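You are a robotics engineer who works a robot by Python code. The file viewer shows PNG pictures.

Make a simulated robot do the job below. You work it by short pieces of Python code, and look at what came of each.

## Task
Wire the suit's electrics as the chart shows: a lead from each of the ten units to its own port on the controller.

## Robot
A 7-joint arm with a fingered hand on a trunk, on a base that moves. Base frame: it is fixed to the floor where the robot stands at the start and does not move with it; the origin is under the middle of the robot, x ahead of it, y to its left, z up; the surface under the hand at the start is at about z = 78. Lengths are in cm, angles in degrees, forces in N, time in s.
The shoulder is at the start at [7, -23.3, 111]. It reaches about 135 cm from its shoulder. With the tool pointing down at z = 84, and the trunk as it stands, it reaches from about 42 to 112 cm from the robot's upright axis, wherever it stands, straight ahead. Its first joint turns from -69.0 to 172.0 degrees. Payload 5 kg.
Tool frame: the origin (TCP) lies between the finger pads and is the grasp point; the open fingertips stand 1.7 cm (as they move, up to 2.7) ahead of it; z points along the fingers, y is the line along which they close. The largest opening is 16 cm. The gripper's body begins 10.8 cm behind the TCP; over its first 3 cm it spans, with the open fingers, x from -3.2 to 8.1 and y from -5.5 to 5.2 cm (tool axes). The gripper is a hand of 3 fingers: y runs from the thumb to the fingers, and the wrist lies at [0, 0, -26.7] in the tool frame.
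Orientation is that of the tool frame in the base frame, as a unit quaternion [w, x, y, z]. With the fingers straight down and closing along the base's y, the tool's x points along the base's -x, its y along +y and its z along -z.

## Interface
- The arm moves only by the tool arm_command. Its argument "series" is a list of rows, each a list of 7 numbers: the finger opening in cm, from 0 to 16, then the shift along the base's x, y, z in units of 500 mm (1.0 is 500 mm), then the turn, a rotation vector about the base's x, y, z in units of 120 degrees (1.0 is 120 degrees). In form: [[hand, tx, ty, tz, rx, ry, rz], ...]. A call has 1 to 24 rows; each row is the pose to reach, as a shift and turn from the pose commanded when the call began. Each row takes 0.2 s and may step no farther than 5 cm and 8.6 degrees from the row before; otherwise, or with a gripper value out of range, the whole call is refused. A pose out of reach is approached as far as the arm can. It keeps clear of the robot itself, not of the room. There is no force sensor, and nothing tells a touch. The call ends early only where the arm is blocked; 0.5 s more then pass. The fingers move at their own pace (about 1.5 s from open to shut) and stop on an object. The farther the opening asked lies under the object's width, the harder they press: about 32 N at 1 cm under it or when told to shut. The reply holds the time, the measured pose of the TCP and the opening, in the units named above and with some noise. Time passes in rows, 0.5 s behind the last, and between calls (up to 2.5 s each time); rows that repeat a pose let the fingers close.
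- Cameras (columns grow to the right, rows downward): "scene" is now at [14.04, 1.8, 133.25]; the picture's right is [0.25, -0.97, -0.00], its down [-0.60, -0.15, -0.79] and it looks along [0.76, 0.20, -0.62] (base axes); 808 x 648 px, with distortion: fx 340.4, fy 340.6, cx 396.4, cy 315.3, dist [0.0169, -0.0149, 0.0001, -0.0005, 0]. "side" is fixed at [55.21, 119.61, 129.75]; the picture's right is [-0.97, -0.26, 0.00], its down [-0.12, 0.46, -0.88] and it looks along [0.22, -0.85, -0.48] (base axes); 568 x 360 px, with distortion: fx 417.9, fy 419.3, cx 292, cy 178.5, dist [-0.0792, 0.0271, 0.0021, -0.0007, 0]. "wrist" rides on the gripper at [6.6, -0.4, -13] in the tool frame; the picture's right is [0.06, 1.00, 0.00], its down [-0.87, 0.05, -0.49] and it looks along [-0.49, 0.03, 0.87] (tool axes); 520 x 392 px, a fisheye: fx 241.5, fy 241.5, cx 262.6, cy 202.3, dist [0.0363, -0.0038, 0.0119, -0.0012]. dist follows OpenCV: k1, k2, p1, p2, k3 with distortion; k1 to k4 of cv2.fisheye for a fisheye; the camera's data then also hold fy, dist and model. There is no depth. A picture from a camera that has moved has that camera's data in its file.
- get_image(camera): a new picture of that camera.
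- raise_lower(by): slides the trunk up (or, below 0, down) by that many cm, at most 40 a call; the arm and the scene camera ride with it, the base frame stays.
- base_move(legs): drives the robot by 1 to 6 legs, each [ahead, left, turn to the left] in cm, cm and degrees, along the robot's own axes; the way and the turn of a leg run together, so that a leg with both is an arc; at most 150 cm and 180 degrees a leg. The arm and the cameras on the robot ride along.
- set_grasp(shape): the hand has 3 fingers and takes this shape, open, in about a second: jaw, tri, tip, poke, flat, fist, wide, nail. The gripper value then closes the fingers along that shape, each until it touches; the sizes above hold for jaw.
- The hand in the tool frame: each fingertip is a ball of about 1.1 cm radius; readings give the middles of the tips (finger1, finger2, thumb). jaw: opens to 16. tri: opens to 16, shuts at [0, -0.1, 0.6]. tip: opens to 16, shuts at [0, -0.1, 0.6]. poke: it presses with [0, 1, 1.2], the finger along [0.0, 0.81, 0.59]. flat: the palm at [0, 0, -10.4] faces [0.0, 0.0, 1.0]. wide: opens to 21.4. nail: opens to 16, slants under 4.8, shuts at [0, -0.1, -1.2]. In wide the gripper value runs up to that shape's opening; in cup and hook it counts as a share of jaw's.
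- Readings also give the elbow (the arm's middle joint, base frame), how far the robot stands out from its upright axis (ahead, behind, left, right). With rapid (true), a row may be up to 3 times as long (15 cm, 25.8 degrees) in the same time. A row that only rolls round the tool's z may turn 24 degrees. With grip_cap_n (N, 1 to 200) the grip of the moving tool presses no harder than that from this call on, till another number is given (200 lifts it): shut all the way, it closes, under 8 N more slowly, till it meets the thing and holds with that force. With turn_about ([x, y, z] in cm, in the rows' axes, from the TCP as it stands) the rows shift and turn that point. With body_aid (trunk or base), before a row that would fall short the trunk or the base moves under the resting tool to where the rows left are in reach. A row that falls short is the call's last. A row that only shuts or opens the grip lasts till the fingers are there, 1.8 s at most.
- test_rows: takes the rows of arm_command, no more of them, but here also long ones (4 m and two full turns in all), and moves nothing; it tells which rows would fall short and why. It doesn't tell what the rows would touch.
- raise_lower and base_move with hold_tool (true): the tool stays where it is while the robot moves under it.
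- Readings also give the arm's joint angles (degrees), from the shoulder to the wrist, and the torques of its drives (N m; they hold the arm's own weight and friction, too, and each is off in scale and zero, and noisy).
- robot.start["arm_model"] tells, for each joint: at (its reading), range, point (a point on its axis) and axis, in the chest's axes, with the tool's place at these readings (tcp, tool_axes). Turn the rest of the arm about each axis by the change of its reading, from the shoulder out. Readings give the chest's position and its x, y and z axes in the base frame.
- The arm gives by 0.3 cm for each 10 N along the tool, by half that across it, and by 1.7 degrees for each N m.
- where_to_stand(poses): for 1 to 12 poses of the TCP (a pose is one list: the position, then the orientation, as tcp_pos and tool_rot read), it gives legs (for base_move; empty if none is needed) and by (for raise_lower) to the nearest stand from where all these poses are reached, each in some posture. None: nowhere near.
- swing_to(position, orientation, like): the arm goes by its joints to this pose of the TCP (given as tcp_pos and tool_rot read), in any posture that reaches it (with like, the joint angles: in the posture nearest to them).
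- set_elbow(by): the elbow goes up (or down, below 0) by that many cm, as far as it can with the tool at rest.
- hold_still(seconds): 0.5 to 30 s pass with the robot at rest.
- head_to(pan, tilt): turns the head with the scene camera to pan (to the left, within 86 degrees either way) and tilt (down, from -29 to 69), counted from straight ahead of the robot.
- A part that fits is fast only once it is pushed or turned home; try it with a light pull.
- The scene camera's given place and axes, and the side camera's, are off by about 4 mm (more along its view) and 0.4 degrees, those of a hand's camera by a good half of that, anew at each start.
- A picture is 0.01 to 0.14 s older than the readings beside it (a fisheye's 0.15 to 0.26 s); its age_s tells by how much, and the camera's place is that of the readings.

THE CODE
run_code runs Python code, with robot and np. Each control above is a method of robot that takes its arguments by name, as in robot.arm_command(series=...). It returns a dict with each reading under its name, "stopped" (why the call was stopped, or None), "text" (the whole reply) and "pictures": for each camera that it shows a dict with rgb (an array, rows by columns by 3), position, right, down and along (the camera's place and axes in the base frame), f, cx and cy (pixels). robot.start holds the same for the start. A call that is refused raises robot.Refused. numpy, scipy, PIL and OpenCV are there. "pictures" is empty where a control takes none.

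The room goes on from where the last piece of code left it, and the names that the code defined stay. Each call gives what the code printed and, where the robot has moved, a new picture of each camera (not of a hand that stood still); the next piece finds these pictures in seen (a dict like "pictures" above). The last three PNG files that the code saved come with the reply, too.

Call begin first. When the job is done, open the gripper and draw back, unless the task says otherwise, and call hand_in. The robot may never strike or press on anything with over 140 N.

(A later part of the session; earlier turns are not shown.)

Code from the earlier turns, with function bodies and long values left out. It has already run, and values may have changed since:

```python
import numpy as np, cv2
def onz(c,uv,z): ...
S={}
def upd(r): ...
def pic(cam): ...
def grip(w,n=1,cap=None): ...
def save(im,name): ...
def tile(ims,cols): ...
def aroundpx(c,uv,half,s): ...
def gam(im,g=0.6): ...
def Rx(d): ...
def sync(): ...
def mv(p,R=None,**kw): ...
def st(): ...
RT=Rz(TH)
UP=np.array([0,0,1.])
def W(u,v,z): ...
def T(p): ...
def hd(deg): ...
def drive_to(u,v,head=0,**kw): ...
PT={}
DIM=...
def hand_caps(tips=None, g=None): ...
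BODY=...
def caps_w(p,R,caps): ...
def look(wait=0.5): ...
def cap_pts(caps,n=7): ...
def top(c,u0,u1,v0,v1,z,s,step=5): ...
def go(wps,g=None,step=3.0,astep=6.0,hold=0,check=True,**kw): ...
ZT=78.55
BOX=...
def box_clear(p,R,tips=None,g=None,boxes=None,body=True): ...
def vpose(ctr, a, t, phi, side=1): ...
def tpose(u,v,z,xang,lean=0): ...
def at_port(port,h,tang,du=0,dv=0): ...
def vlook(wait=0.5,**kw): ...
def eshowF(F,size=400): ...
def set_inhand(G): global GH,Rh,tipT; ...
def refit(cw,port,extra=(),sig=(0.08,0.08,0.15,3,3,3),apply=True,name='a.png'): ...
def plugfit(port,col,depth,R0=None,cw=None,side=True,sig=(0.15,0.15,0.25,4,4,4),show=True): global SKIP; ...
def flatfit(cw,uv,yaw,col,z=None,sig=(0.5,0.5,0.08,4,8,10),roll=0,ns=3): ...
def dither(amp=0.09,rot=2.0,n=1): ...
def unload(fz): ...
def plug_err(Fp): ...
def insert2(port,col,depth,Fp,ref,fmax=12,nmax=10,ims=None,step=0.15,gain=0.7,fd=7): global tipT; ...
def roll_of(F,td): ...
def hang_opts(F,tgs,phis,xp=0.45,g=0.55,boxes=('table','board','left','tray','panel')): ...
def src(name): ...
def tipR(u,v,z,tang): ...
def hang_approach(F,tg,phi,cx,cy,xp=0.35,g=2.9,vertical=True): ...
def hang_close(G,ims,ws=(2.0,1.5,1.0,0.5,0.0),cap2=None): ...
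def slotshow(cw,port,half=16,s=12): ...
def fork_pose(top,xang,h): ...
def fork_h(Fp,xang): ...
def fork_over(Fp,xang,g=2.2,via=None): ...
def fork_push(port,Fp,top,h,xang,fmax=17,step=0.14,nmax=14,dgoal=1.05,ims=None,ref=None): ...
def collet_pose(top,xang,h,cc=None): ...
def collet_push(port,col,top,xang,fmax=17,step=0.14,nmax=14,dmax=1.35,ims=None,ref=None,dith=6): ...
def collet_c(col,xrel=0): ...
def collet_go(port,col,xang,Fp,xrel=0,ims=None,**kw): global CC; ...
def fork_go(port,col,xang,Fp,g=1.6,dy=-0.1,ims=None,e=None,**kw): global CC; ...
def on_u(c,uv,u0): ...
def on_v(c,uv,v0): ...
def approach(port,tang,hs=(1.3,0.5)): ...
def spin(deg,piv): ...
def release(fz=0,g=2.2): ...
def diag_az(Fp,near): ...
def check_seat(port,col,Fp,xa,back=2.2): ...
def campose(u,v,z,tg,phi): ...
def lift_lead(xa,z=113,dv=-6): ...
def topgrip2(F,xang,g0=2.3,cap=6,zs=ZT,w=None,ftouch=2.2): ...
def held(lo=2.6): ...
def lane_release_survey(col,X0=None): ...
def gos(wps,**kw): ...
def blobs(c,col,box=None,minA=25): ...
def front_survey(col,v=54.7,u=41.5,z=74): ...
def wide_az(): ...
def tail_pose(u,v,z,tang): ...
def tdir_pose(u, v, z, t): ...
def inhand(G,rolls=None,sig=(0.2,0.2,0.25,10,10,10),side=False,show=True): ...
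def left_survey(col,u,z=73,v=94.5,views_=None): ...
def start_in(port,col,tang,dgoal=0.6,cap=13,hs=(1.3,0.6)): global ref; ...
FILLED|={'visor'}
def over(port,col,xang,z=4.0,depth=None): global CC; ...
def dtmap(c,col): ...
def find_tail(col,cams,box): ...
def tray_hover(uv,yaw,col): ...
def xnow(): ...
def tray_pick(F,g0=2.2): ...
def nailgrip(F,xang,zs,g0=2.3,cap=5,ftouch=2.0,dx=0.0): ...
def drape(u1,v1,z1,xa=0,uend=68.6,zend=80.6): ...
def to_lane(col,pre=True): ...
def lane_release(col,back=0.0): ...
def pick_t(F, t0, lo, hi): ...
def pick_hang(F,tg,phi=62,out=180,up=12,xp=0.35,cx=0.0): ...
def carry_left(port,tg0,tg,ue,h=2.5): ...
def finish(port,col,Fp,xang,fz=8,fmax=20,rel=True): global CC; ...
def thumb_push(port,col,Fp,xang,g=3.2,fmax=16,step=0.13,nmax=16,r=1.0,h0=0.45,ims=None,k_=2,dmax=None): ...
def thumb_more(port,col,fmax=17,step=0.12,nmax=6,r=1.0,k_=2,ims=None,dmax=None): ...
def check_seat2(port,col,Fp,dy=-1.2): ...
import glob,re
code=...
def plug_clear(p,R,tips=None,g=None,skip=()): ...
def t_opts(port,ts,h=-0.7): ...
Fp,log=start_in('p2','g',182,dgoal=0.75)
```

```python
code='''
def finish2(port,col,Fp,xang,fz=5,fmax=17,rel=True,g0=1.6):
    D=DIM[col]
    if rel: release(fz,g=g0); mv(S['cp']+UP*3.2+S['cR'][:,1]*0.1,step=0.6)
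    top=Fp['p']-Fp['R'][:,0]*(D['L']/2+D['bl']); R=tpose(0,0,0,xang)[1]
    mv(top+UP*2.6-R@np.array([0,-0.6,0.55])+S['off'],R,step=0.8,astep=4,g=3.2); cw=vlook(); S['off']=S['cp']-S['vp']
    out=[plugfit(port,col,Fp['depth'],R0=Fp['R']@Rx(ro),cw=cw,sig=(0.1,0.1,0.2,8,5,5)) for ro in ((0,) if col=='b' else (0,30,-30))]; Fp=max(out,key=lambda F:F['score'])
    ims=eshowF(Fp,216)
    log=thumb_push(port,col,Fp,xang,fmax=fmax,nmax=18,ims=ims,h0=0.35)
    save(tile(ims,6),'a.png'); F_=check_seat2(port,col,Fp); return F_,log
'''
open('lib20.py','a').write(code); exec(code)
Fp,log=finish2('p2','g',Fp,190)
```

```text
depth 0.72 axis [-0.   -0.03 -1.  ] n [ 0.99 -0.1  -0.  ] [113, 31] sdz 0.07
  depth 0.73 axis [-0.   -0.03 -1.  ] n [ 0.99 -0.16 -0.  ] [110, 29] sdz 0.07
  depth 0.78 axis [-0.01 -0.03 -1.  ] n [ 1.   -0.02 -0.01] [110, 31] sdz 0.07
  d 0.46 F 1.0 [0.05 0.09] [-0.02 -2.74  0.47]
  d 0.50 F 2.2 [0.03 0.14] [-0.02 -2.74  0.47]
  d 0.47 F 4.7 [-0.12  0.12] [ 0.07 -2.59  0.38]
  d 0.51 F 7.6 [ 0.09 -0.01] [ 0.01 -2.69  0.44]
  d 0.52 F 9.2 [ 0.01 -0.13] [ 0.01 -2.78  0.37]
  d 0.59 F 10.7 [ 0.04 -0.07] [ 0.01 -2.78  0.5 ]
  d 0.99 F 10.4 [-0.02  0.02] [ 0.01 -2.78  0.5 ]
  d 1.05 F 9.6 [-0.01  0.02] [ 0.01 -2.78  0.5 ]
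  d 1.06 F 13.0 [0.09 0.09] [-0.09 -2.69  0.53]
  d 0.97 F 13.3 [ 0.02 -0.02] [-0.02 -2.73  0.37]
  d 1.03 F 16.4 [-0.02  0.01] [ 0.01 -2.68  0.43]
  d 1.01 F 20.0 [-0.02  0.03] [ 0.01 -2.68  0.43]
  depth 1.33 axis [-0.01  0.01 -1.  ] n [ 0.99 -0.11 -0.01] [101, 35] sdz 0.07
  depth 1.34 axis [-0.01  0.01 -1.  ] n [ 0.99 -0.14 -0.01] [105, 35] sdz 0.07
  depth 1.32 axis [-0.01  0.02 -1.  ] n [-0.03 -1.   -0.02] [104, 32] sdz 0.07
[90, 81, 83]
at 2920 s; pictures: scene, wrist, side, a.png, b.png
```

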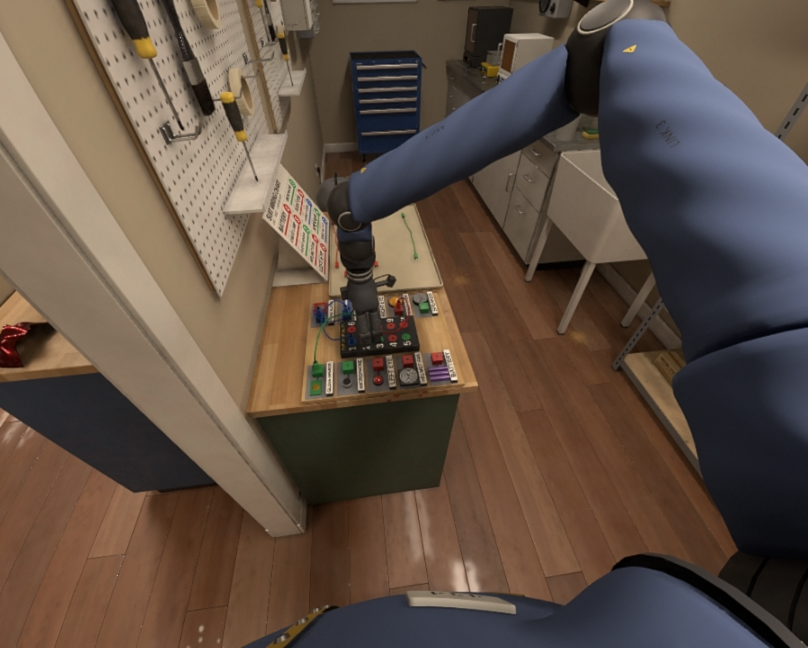

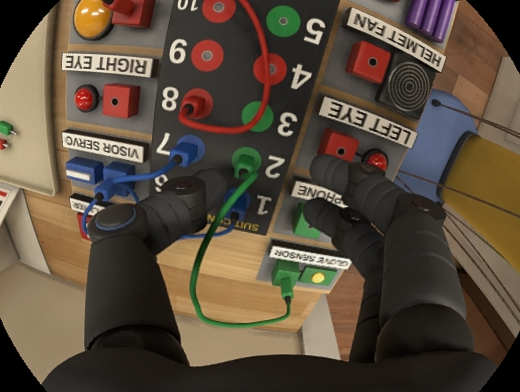

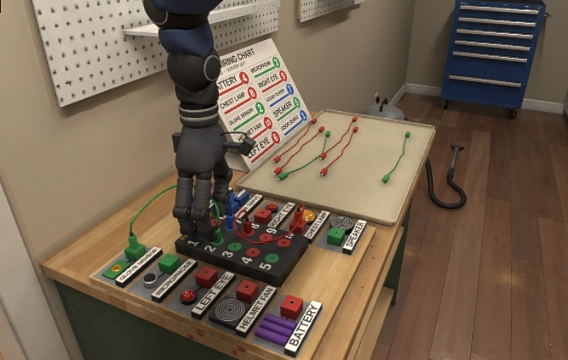

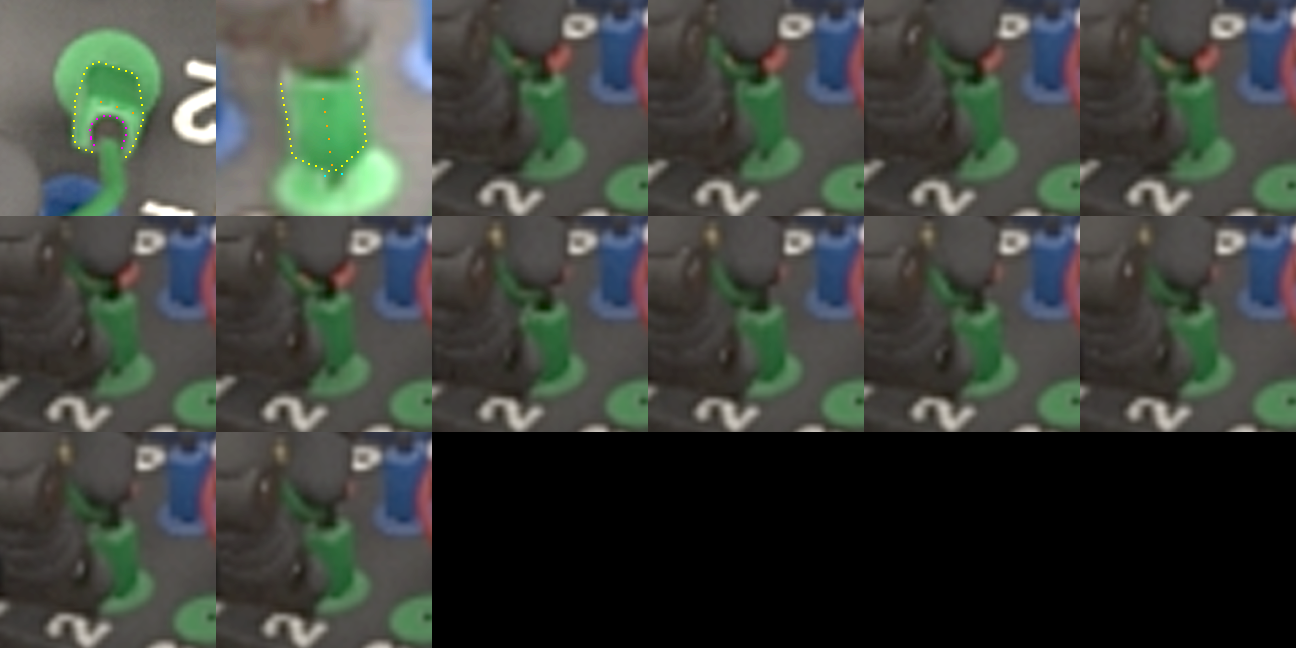

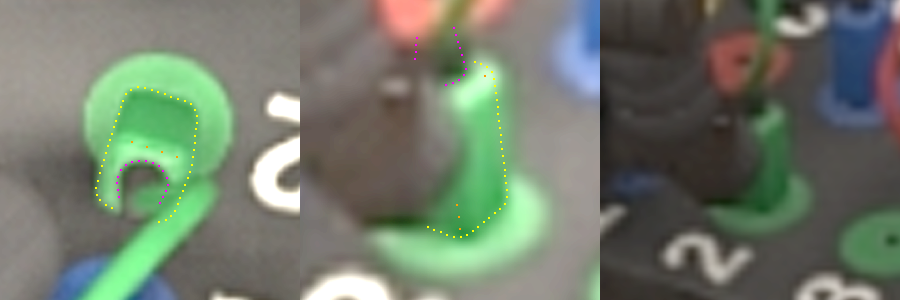

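```python
FILLED.add('p2')
gos([(S['cp']+UP*12,S['cR']),tpose(64,70,106,140)],step=2.5,g=3.2)
drive_to(70,137,-90,hold_tool=True); S['off']=np.zeros(3); st(); print(S['r']['chest position'])
gos([tpose(62,52,104,100),tpose(68,36,100,90)],step=2.5,g=7)
cw=look(0.8); save(top(cw,46,90,8,52,ZT+0.5,22),'a.png')
```

```text
base [ 70.11 137.24   0.  ] -89.8 tcp [ 64.39  70.19 105.95]
t 2927.0 p [ 75.09  58.6  105.95] err [0. 0. 0.] [0. 0. 0.] q [ 117.    26.  -114.7  115.9  -68.7   16.5   37.7] g 3.28
[91.19, 122.95, 133.72]
at 2933 s; pictures: scene, wrist, side, a.png
```

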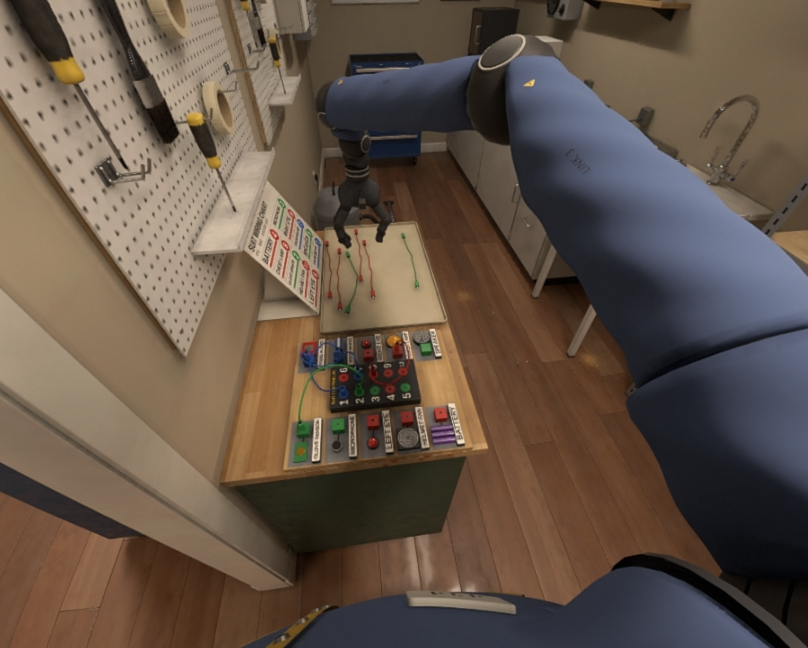

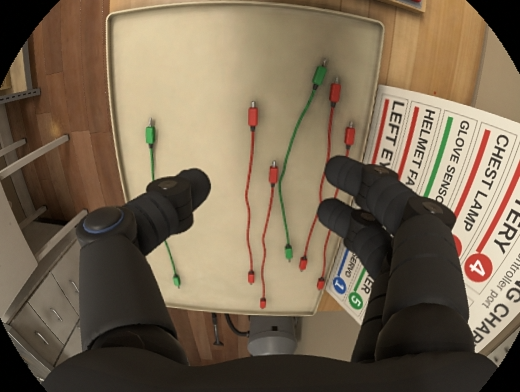

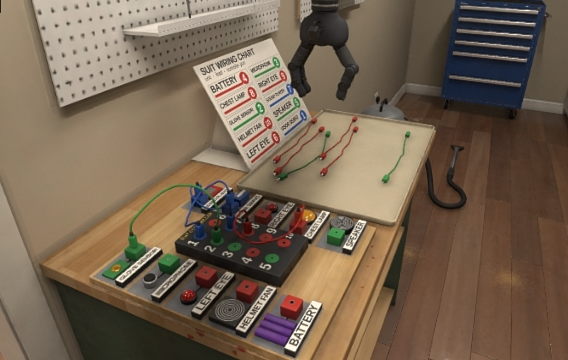

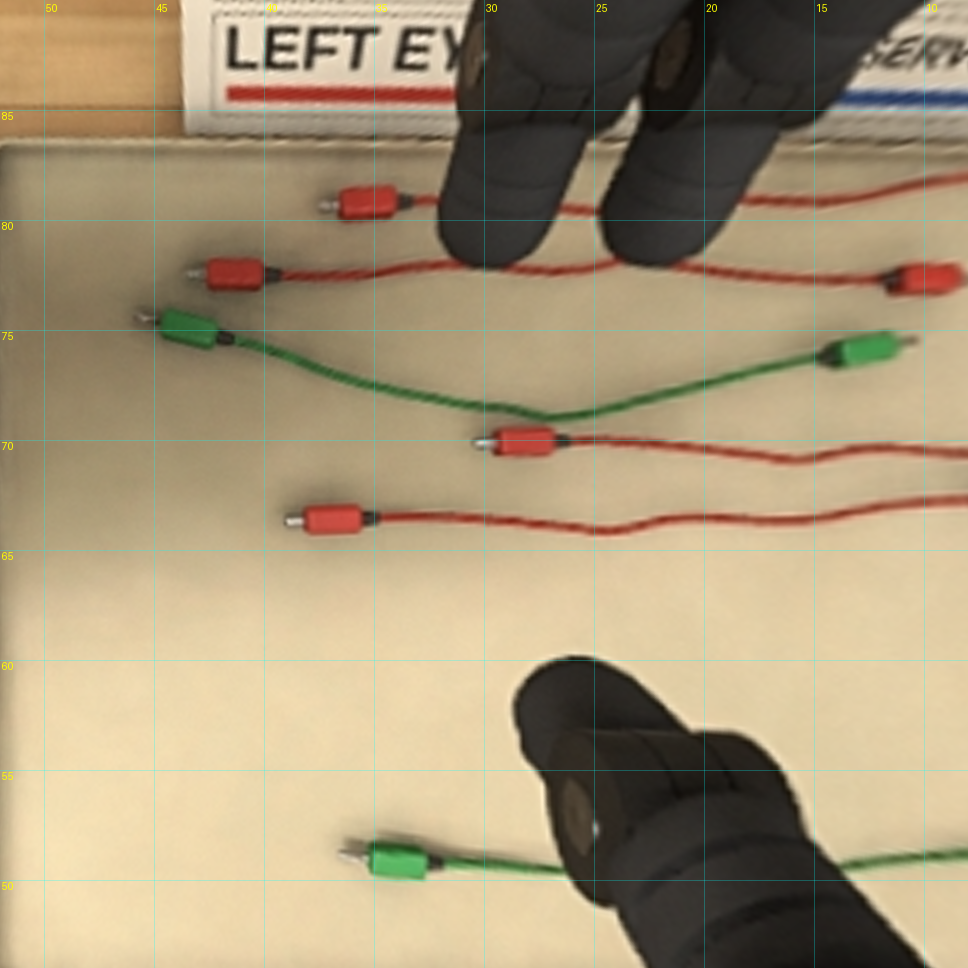

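```python
code='''
def tray_pick2(F,xa=None,lift=True):
    xa=F['yaw'] if xa is None else xa
    upd(robot.set_grasp(shape='nail')); grip(2.3,2); cw,ims=nailgrip(F,xa,ZT)
    u,v,_=T(S['cp']); uu=min(u,72)
    if lift:
        for wp in [tpose(u-(u-uu)*0.3,v-2,89,xa),tpose(uu-1,v-7,101,xa),tpose(uu-3,v-8,114.5,xa-10)]:
            if not held(): break
            go([wp],step=2.0); cw=look(); ims.append(gam(aroundpx(cw,(271,195),45,4),0.7))
    print(S['tips'][:,1]); save(tile(ims,3),'b.png'); return held()
'''
open('lib20.py','a').write(code); exec(code)
gos([tpose(58,38,96,88),tpose(50.8,35,90,86),tpose(50.8,34,84.8,86)],g=3.2,step=2.5)
cw=look(0.8); F=flatfit(cw,(50.8,34),86,'g',sig=(0.6,0.7,0.06,4,6,10),ns=4)
save(tile([eshowF(F,400)[0],top(cw,44.8,56.8,28,40,ZT+0.6,33)],2),'a.png')
```

```text
flat [50.95 34.02 79.15] yaw 85.7 pitch -5.0 [167] rms 0.21 142.1
at 2939 s; pictures: scene, wrist, side, a.png
```

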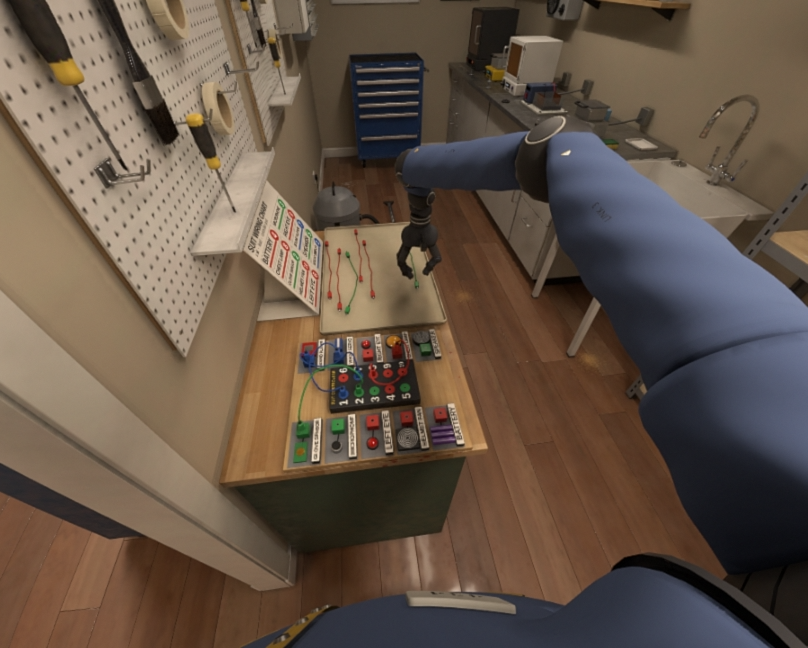

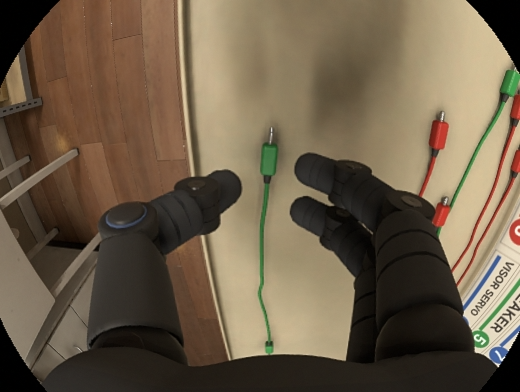

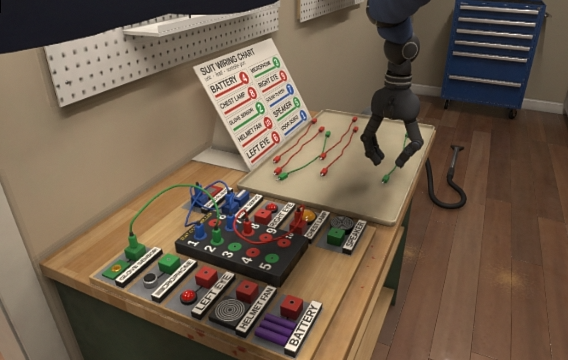

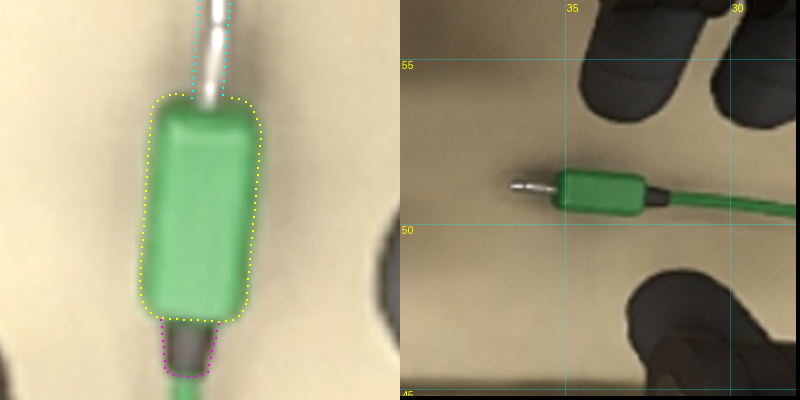

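```python
code='''
def tray_pick2(F,xa=None,lift=True):
    xa=F['yaw'] if xa is None else xa
    upd(robot.set_grasp(shape='nail')); grip(2.3,2); cw,ims=nailgrip(F,xa,ZT)
    u,v,_=T(S['cp']); uu=float(np.clip(u-3,56,66))
    if lift:
        for wp in [tpose(u-(u-uu)*0.3,v-2,89,xa),tpose(u-(u-uu)*0.7,v-7,101,xa),tpose(uu,v-8,114.5,xa-10)]:
            if not held(): break
            go([wp],step=2.0); cw=look(); ims.append(gam(aroundpx(cw,(271,195),45,4),0.7))
    print(S['tips'][:,1]); save(tile(ims,3),'b.png'); return held()
'''
open('lib20.py','a').write(code); exec(code)
print(tray_pick2(F))
```

```text
nail k 9 f 1.0 z -0.24 [[1.35, -1.21], [1.49, -1.23], [-1.82, -1.38]] [[1.35, -1.21], [1.49, -1.23], [-1.82, -1.38]]
Traceback (most recent call last):
  File "code300", line 13, in <module>
    print(tray_pick2(F))
          ~~~~~~~~~~^^^
RuntimeError: unreachable: would fall short: row 1 (row 1: joint 3 at its end (1 is at the shoulder); short by 2.2 cm and 0.0 degrees; another posture of the arm reaches the last pose; with body_aid the robot looks for a place from which the rows are in reach)
fingertips at the last pose, as now bent (base frame): [[59.9, 18.9, 102.3], [59.2, 16.0, 102.3]
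at 2969 s; pictures: scene, wrist, side
```

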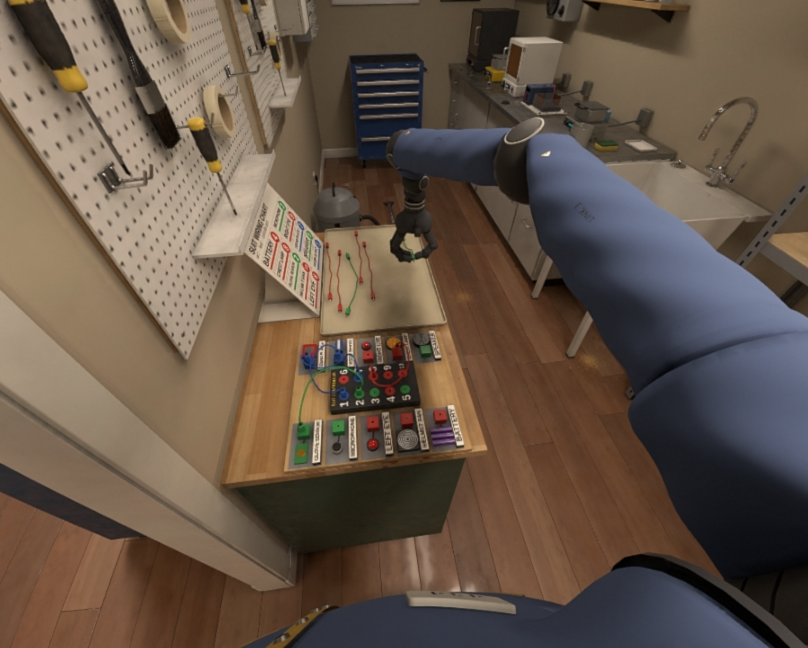

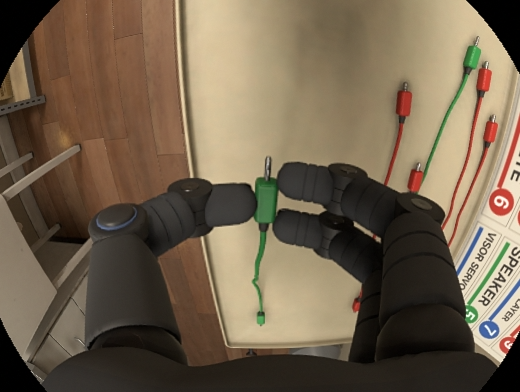

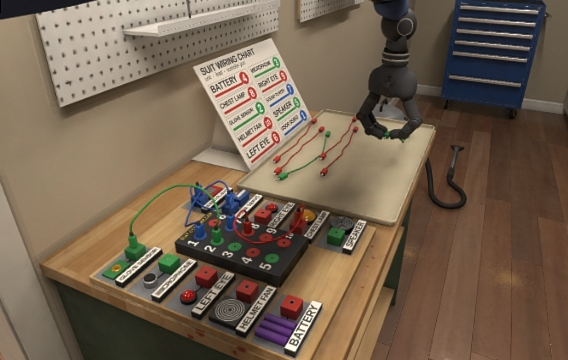

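```python
code='''
def tray_pick2(F,xa=None,lift=True):
    xa=F['yaw'] if xa is None else xa
    upd(robot.set_grasp(shape='nail')); grip(2.3,2); cw,ims=nailgrip(F,xa,ZT)
    u,v,_=T(S['cp']); uu=float(np.clip(u-3,56,66))
    if lift:
        for wp in [tpose(u-(u-uu)*0.3,max(v-2,32),89,xa),tpose(u-(u-uu)*0.7,max(v-6,34),101,xa),tpose(uu,38,113.5,xa-10)]:
            if not held(): break
            go([wp],step=2.0); cw=look(); ims.append(gam(aroundpx(cw,(271,195),45,4),0.7))
    print(S['tips'][:,1]); save(tile(ims,3),'b.png'); return held()
'''
open('lib20.py','a').write(code); exec(code)
gos([tpose(55,34,101,85),tpose(56,38,113.5,75)],step=1.8); cw=look(1.5); print(S['tips'][:,1],held())
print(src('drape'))
```

```text
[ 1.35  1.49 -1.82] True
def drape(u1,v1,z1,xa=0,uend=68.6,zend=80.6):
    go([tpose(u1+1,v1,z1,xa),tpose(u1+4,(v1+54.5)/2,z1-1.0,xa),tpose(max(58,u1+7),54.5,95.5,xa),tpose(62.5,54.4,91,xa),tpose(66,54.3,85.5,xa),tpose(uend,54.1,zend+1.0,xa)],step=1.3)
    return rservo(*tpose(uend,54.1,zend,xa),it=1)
at 2976 s; pictures: scene, wrist, side
```

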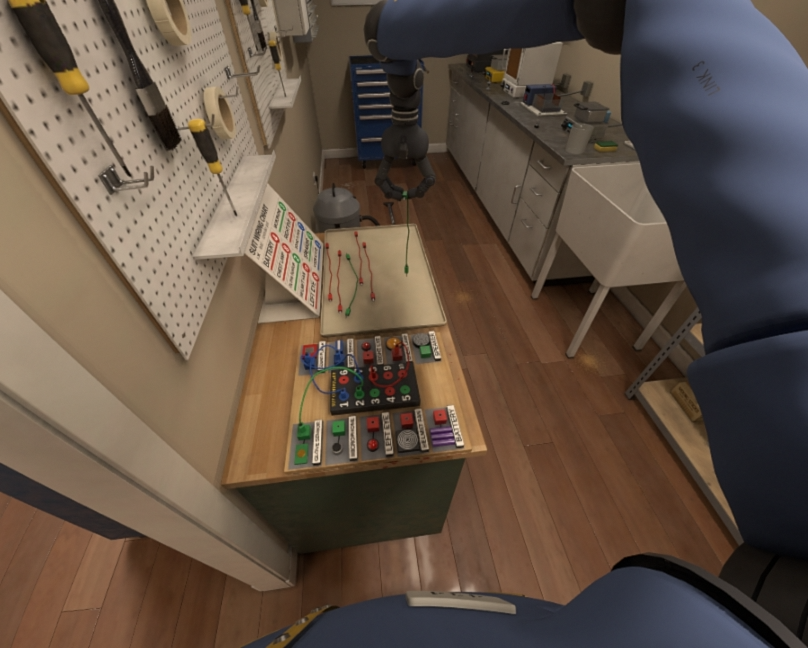

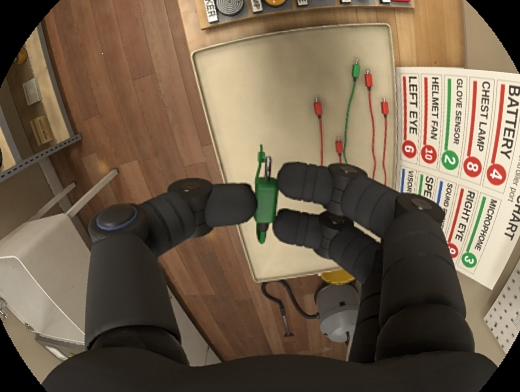

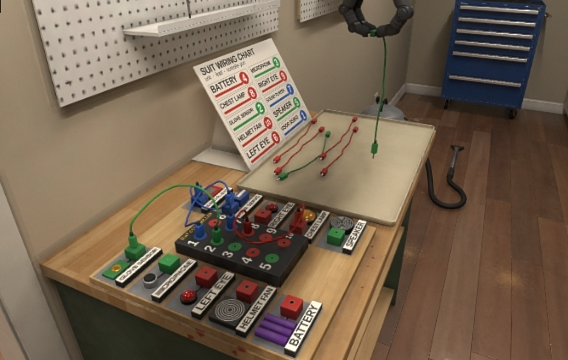

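```python
to_lane('g'); mv(S['cp']-UP*0.5,step=0.4); st()
```

```text
tail [40.48 54.92 85.69] 0.1310868223312056 0.31599378317605736
[ 1.35  1.35 -1.65]
t 3003.8 p [76.59 42.12 80.06] err [-0.11 -0.06  0.09] [-0.1   0.12 -0.14] q [  93.8   14.6 -119.4   83.2  -62.3    6.4  160. ] g 0.89
at 3004 s; pictures: scene, wrist, side, a.png
```

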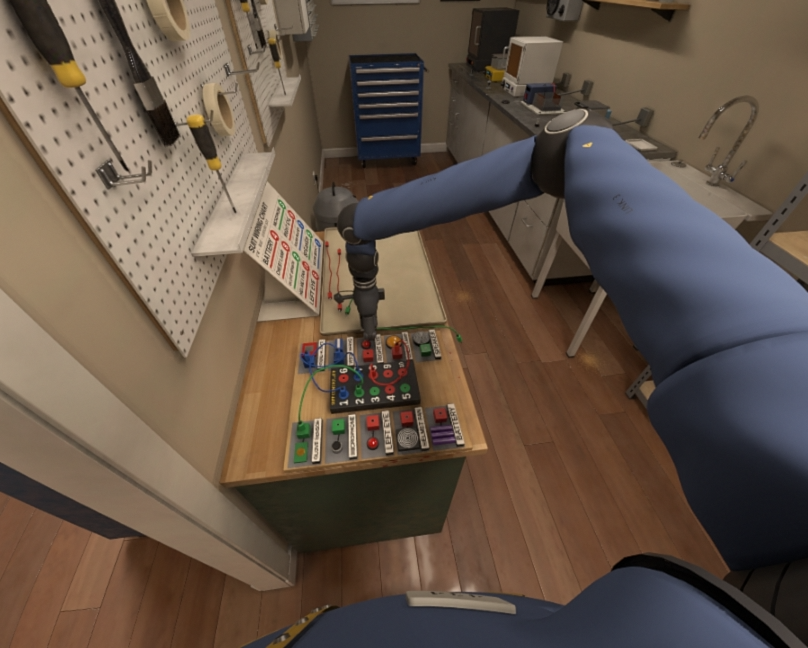

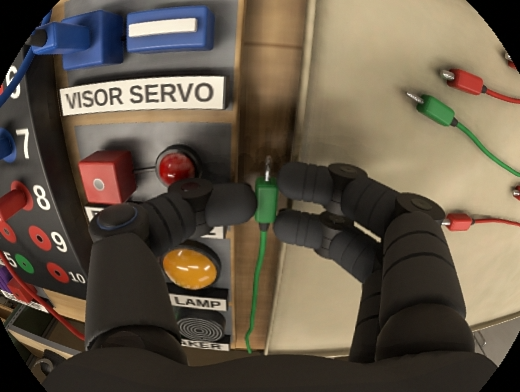

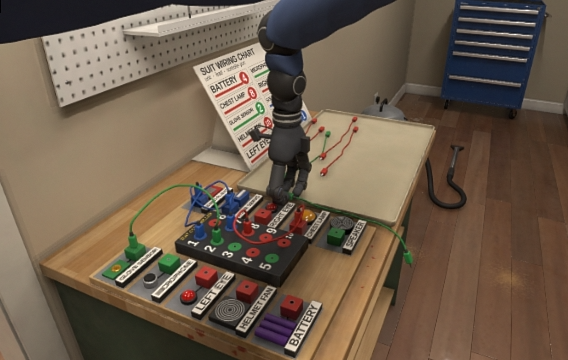

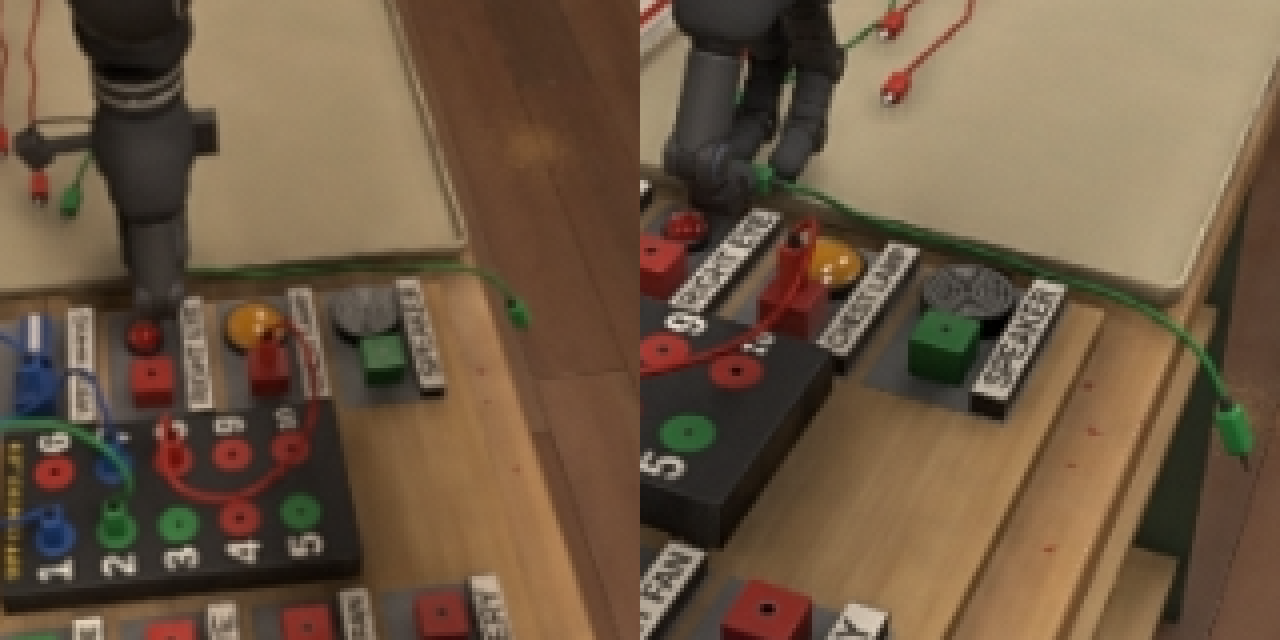

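```python
F=lane_release('g',0.4); print(pick_t(F,190,160,215)); hang_opts(F,(160,175,190,205,215),(56,62,68))
```

```text
(0.0, 0.0) 0.0 [  41.5  -169.29  -96.95]
Traceback (most recent call last):
  File "code270", line 7, in lane_release
    F=front_survey(col); return F
  File "code237", line 12, in front_survey
    F=survey2(X,col,FRONTV,-UP,hd(180),g=7); return F
  File "code147", line 7, in survey2
    if min(cl.values())>0.5 and try_mv(p,R,via=via,g=g): CA.append(look(0.8)); via=None
                                ~~~~~~^^^^^^^^^^^^^^^^^
  File "code142", line 2, in try_mv
    wps=(via or [])+[(p,R)]; tx=test(wps,kw.get('g',S['g']))
                                ~~~~^^^^^^^^^^^^^^^^^^^^^^^^
Refused: -4.339125007706468 is not a number from -3 to 3
at 3021 s; pictures: scene, wrist, side, b.png
```

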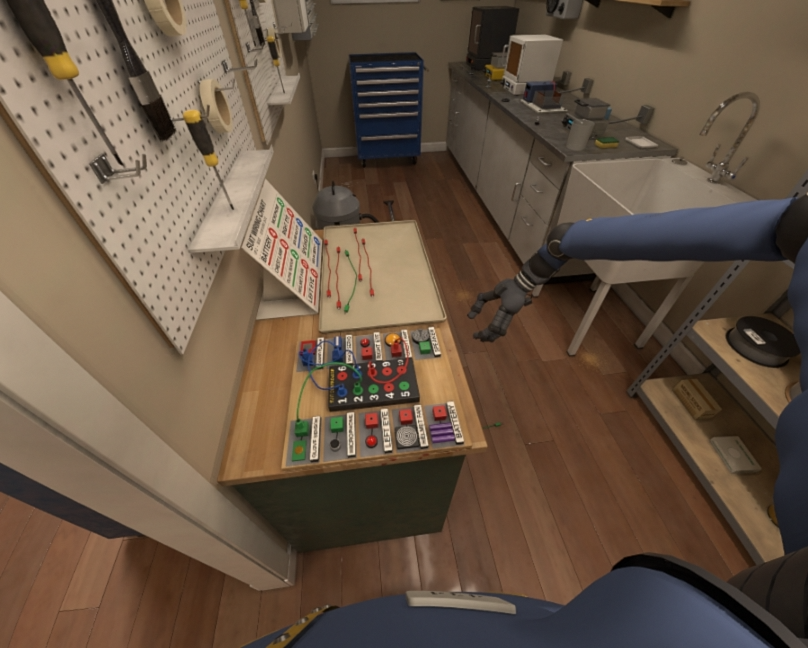

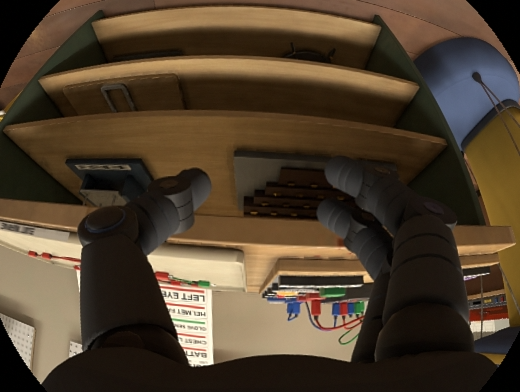

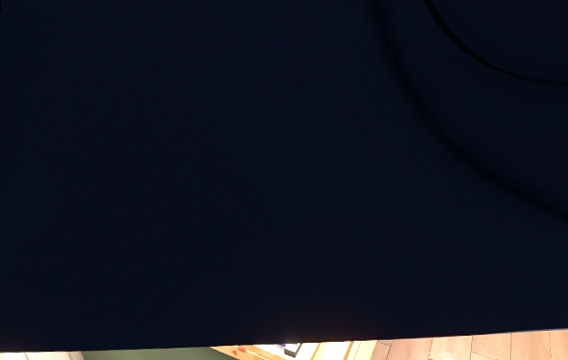

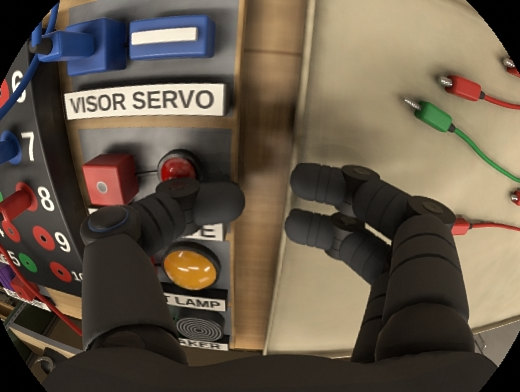

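```python
st(); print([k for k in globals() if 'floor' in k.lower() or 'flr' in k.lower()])
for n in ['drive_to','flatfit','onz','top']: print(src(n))
mv(*vpose(W(25,56,80),-UP,hd(180),95),g=7,step=2.5); cw=look(0.8)
save(top(cw,10,70,30,90,0.5,14),'a.png')
```

```text
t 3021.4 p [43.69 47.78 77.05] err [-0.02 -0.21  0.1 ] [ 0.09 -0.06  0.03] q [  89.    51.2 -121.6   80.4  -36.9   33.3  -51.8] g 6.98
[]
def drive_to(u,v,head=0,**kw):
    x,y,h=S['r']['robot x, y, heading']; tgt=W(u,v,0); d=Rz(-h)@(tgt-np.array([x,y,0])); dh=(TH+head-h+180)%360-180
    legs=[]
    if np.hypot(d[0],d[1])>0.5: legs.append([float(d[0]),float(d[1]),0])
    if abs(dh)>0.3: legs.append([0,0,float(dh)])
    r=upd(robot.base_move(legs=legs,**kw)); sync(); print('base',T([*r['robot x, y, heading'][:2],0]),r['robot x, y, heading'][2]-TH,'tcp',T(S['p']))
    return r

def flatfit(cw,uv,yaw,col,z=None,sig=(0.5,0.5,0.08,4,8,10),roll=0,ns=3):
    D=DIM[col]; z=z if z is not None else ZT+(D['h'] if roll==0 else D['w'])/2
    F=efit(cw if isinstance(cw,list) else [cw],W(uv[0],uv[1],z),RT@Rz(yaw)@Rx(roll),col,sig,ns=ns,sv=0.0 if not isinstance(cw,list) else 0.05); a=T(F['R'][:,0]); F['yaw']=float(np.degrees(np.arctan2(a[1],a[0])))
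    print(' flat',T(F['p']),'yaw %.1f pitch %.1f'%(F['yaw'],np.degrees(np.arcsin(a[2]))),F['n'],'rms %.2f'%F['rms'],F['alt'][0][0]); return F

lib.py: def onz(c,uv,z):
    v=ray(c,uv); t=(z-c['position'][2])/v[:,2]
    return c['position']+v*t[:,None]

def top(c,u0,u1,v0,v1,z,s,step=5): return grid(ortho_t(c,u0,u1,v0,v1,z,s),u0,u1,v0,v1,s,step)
at 3024 s; pictures: scene, wrist, side, a.png
```

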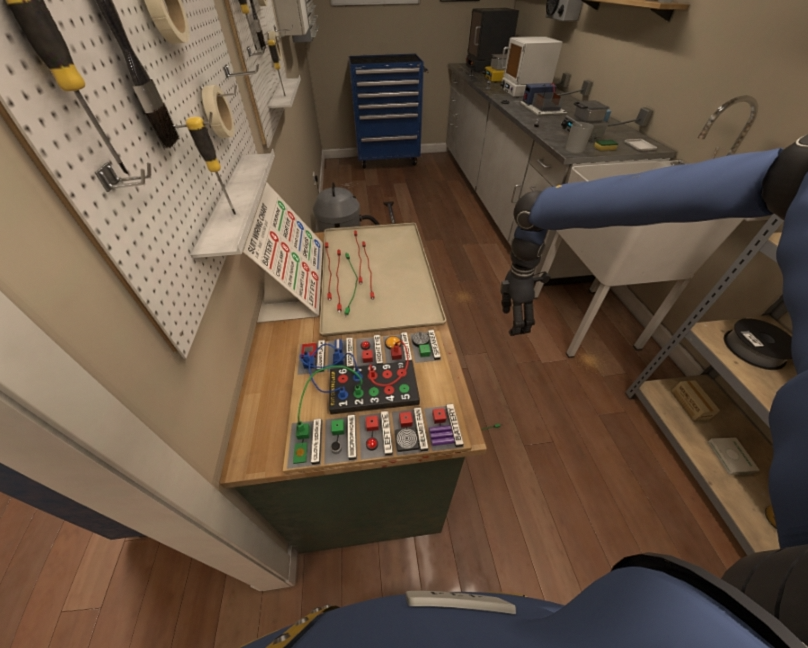

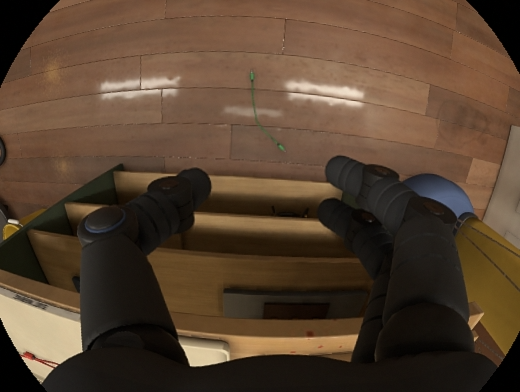

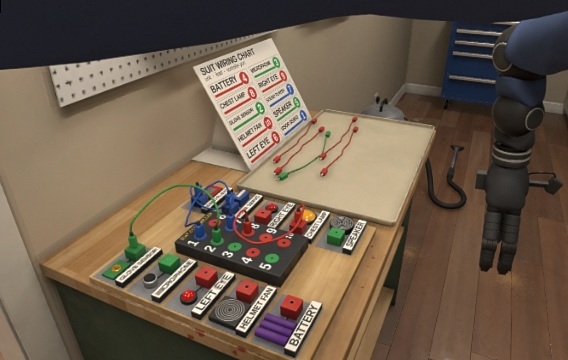

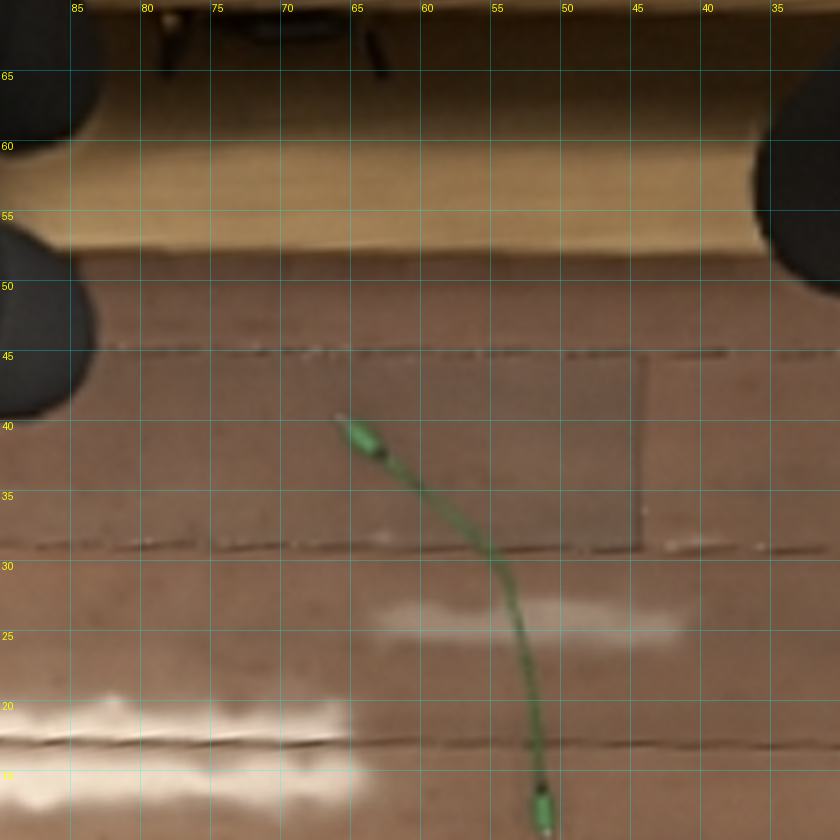

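```python
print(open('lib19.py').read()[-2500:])
gos([tpose(25,60,100,180)],g=3.2,step=3)
drive_to(36,128,-90,hold_tool=True); S['off']=np.zeros(3); st(); print(S['r']['chest position'],S['r']['stands out'],S['r']['trunk travel left (down, up)'])
from scipy.spatial.transform import Rotation as Ro
def quat(R): q=Ro.from_matrix(R).as_quat(); return [q[3],q[0],q[1],q[2]]
print(robot.where_to_stand(poses=[list(map(float,[*p,*quat(R)])) for p,R in [tpose(12,51,0.2,185),tpose(12,51,30,185)]]))
```

```text
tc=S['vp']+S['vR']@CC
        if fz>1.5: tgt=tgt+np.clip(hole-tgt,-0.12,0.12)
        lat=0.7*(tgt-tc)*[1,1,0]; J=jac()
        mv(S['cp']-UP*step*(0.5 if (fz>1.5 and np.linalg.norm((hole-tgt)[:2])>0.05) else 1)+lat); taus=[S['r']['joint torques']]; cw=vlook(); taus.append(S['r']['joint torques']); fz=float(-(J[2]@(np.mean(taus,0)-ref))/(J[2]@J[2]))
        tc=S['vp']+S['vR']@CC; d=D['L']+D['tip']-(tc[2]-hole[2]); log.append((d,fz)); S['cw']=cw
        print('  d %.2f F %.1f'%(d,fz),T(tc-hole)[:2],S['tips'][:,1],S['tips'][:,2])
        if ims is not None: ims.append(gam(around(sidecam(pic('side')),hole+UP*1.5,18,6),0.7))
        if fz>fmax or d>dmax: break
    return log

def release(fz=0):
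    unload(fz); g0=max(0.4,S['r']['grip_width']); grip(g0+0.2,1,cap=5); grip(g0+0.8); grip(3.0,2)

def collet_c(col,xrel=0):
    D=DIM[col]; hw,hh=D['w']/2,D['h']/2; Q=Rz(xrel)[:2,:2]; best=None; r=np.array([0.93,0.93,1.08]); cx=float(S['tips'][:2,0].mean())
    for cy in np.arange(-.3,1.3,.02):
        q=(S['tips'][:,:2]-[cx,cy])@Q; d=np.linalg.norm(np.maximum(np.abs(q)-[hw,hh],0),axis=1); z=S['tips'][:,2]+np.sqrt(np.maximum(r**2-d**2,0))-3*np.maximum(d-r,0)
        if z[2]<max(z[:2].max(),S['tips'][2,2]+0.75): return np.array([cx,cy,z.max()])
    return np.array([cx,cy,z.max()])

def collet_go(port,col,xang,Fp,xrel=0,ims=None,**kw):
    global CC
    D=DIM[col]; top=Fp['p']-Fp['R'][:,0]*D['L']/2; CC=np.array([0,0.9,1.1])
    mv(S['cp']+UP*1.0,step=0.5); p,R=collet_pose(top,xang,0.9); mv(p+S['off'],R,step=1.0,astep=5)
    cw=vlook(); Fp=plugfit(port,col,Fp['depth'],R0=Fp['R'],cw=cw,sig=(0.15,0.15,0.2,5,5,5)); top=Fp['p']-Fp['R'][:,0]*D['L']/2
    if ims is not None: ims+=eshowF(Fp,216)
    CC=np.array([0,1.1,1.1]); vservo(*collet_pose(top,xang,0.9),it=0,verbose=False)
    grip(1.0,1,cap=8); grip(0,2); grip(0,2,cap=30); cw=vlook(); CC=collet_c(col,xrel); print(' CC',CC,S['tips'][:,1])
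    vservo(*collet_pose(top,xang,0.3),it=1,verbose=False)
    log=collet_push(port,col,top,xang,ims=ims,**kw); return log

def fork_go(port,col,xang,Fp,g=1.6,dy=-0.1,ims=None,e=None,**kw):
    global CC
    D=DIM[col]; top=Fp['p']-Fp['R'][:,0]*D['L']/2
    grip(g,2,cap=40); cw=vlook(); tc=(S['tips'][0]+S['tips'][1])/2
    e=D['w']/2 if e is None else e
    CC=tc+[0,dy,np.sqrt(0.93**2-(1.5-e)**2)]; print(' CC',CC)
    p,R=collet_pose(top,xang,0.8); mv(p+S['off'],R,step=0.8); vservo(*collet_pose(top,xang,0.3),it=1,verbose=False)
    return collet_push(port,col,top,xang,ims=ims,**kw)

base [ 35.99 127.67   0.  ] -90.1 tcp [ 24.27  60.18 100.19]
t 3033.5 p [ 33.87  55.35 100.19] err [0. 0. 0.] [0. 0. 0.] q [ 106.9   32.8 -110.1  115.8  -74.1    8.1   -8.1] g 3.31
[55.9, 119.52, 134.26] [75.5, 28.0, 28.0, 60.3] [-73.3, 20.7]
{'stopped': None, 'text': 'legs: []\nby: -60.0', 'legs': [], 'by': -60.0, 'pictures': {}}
at 3034 s; pictures: scene, wrist, side
```

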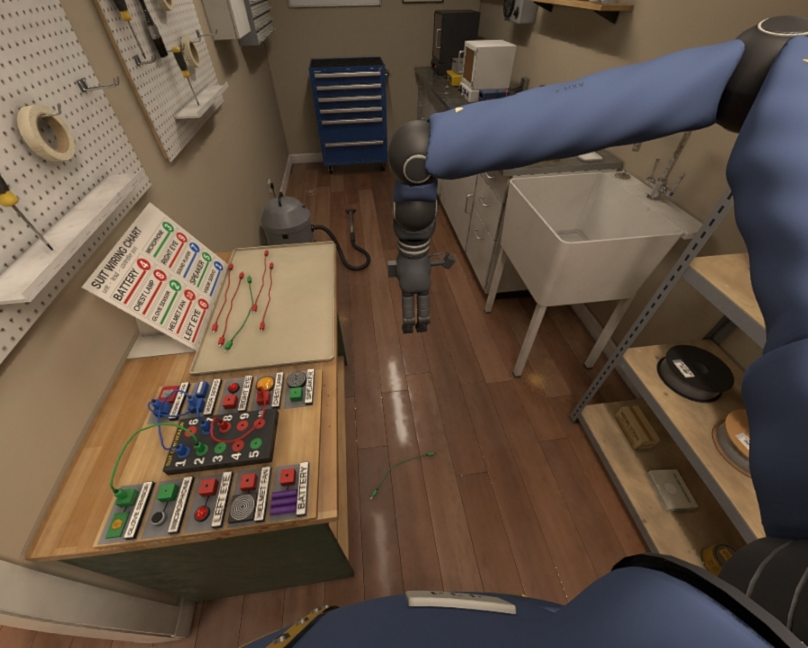

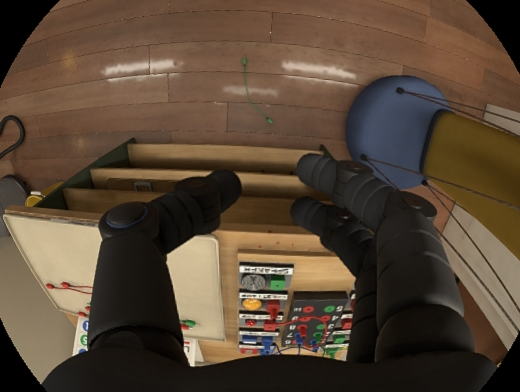

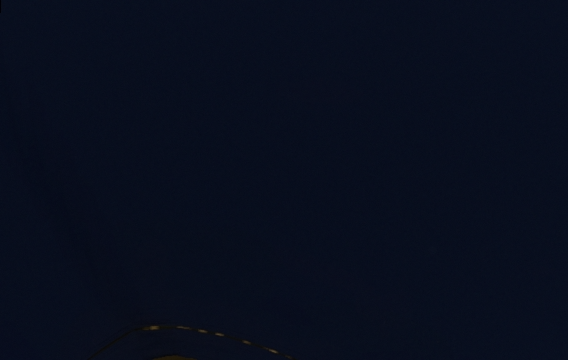

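```python
cs_=pic('scene')
for nm,px,z in [('rack leg',(574,418),0),('rack low shelf edge',(640,548),8),('sink leg',(517,375),0),('sink leg2',(488,311),0)]:
    print(nm,T(onz(cs_,np.array([px],float),z)[0]).round(1))
print('elbow',T(np.array(S['r']['elbow'])))
gos([tpose(14,60,100,183)],g=3.2,step=3); print('elbow',T(np.array(S['r']['elbow'])),S['r']['stands out'])
```

```text
rack leg [-63.7  43.9   0. ]
rack low shelf edge [-56.8  99.    8. ]
sink leg [-45.8  15.7   0. ]
sink leg2 [-46.6 -34.6   0. ]
elbow [-14.97  73.38 147.05]
elbow [-22.02  78.81 149.  ] [75.7, 28.0, 28.0, 68.0]
at 3035 s; pictures: scene, wrist, side
```

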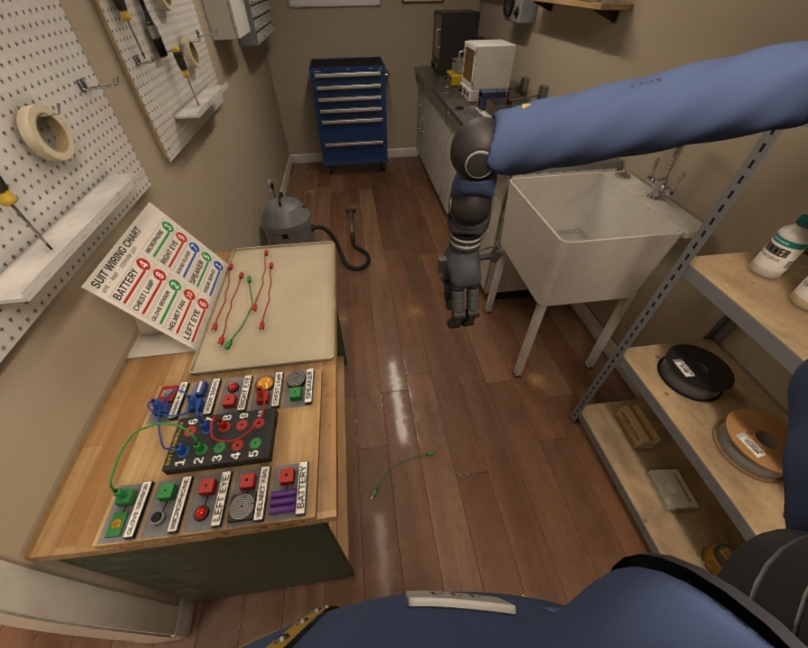

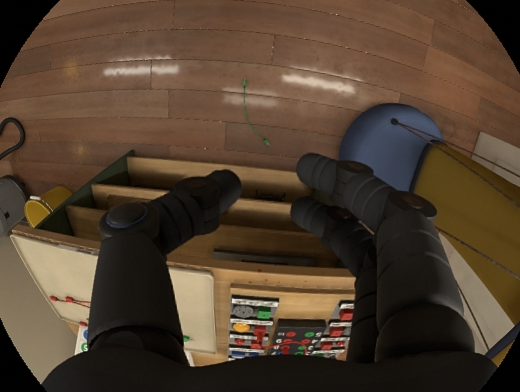

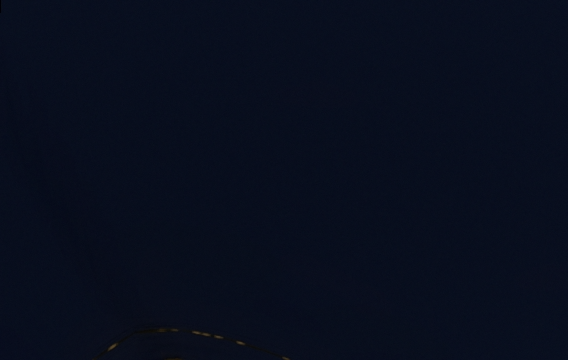

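```python
upd(robot.raise_lower(by=-35)); sync(); upd(robot.raise_lower(by=-22)); sync(); st(); print(S['r']['chest position'])
gos([tpose(13,52,22,184),tpose(12,51,12,185)],g=3.2,step=3); cw=look(0.8)
px,r_=blobs(cw,'g',(215,90,320,190)); X=T(onz(cw,np.array([px],float),0.62)[0]); print(px,r_,X)
gos([tpose(X[0],X[1],6.3,185)],g=3.2,step=2); cw=look(0.8)
F=flatfit(cw,X[:2],185,'g',z=0.62,sig=(0.7,0.7,0.25,4,6,12),ns=5)
save(tile([eshowF(F,400)[0],top(cw,X[0]-6,X[0]+6,X[1]-6,X[1]+6,0.6,33)],2),'a.png')
```

```text
t 3042.9 p [23.76 56.89 42.97] err [0. 0. 0.] [0. 0. 0.] q [ 112.    41.3 -117.5  117.2  -71.7    8.5  -19.7] g 3.31
[56.16, 119.68, 77.0]
(271.0, 140.0) 5.730000019073486 [11.78 51.26  0.62]
 flat [12.01 51.32  0.5 ] yaw -174.1 pitch 1.8 [155] rms 0.22 151.2
at 3049 s; pictures: scene, wrist, side, a.png
```

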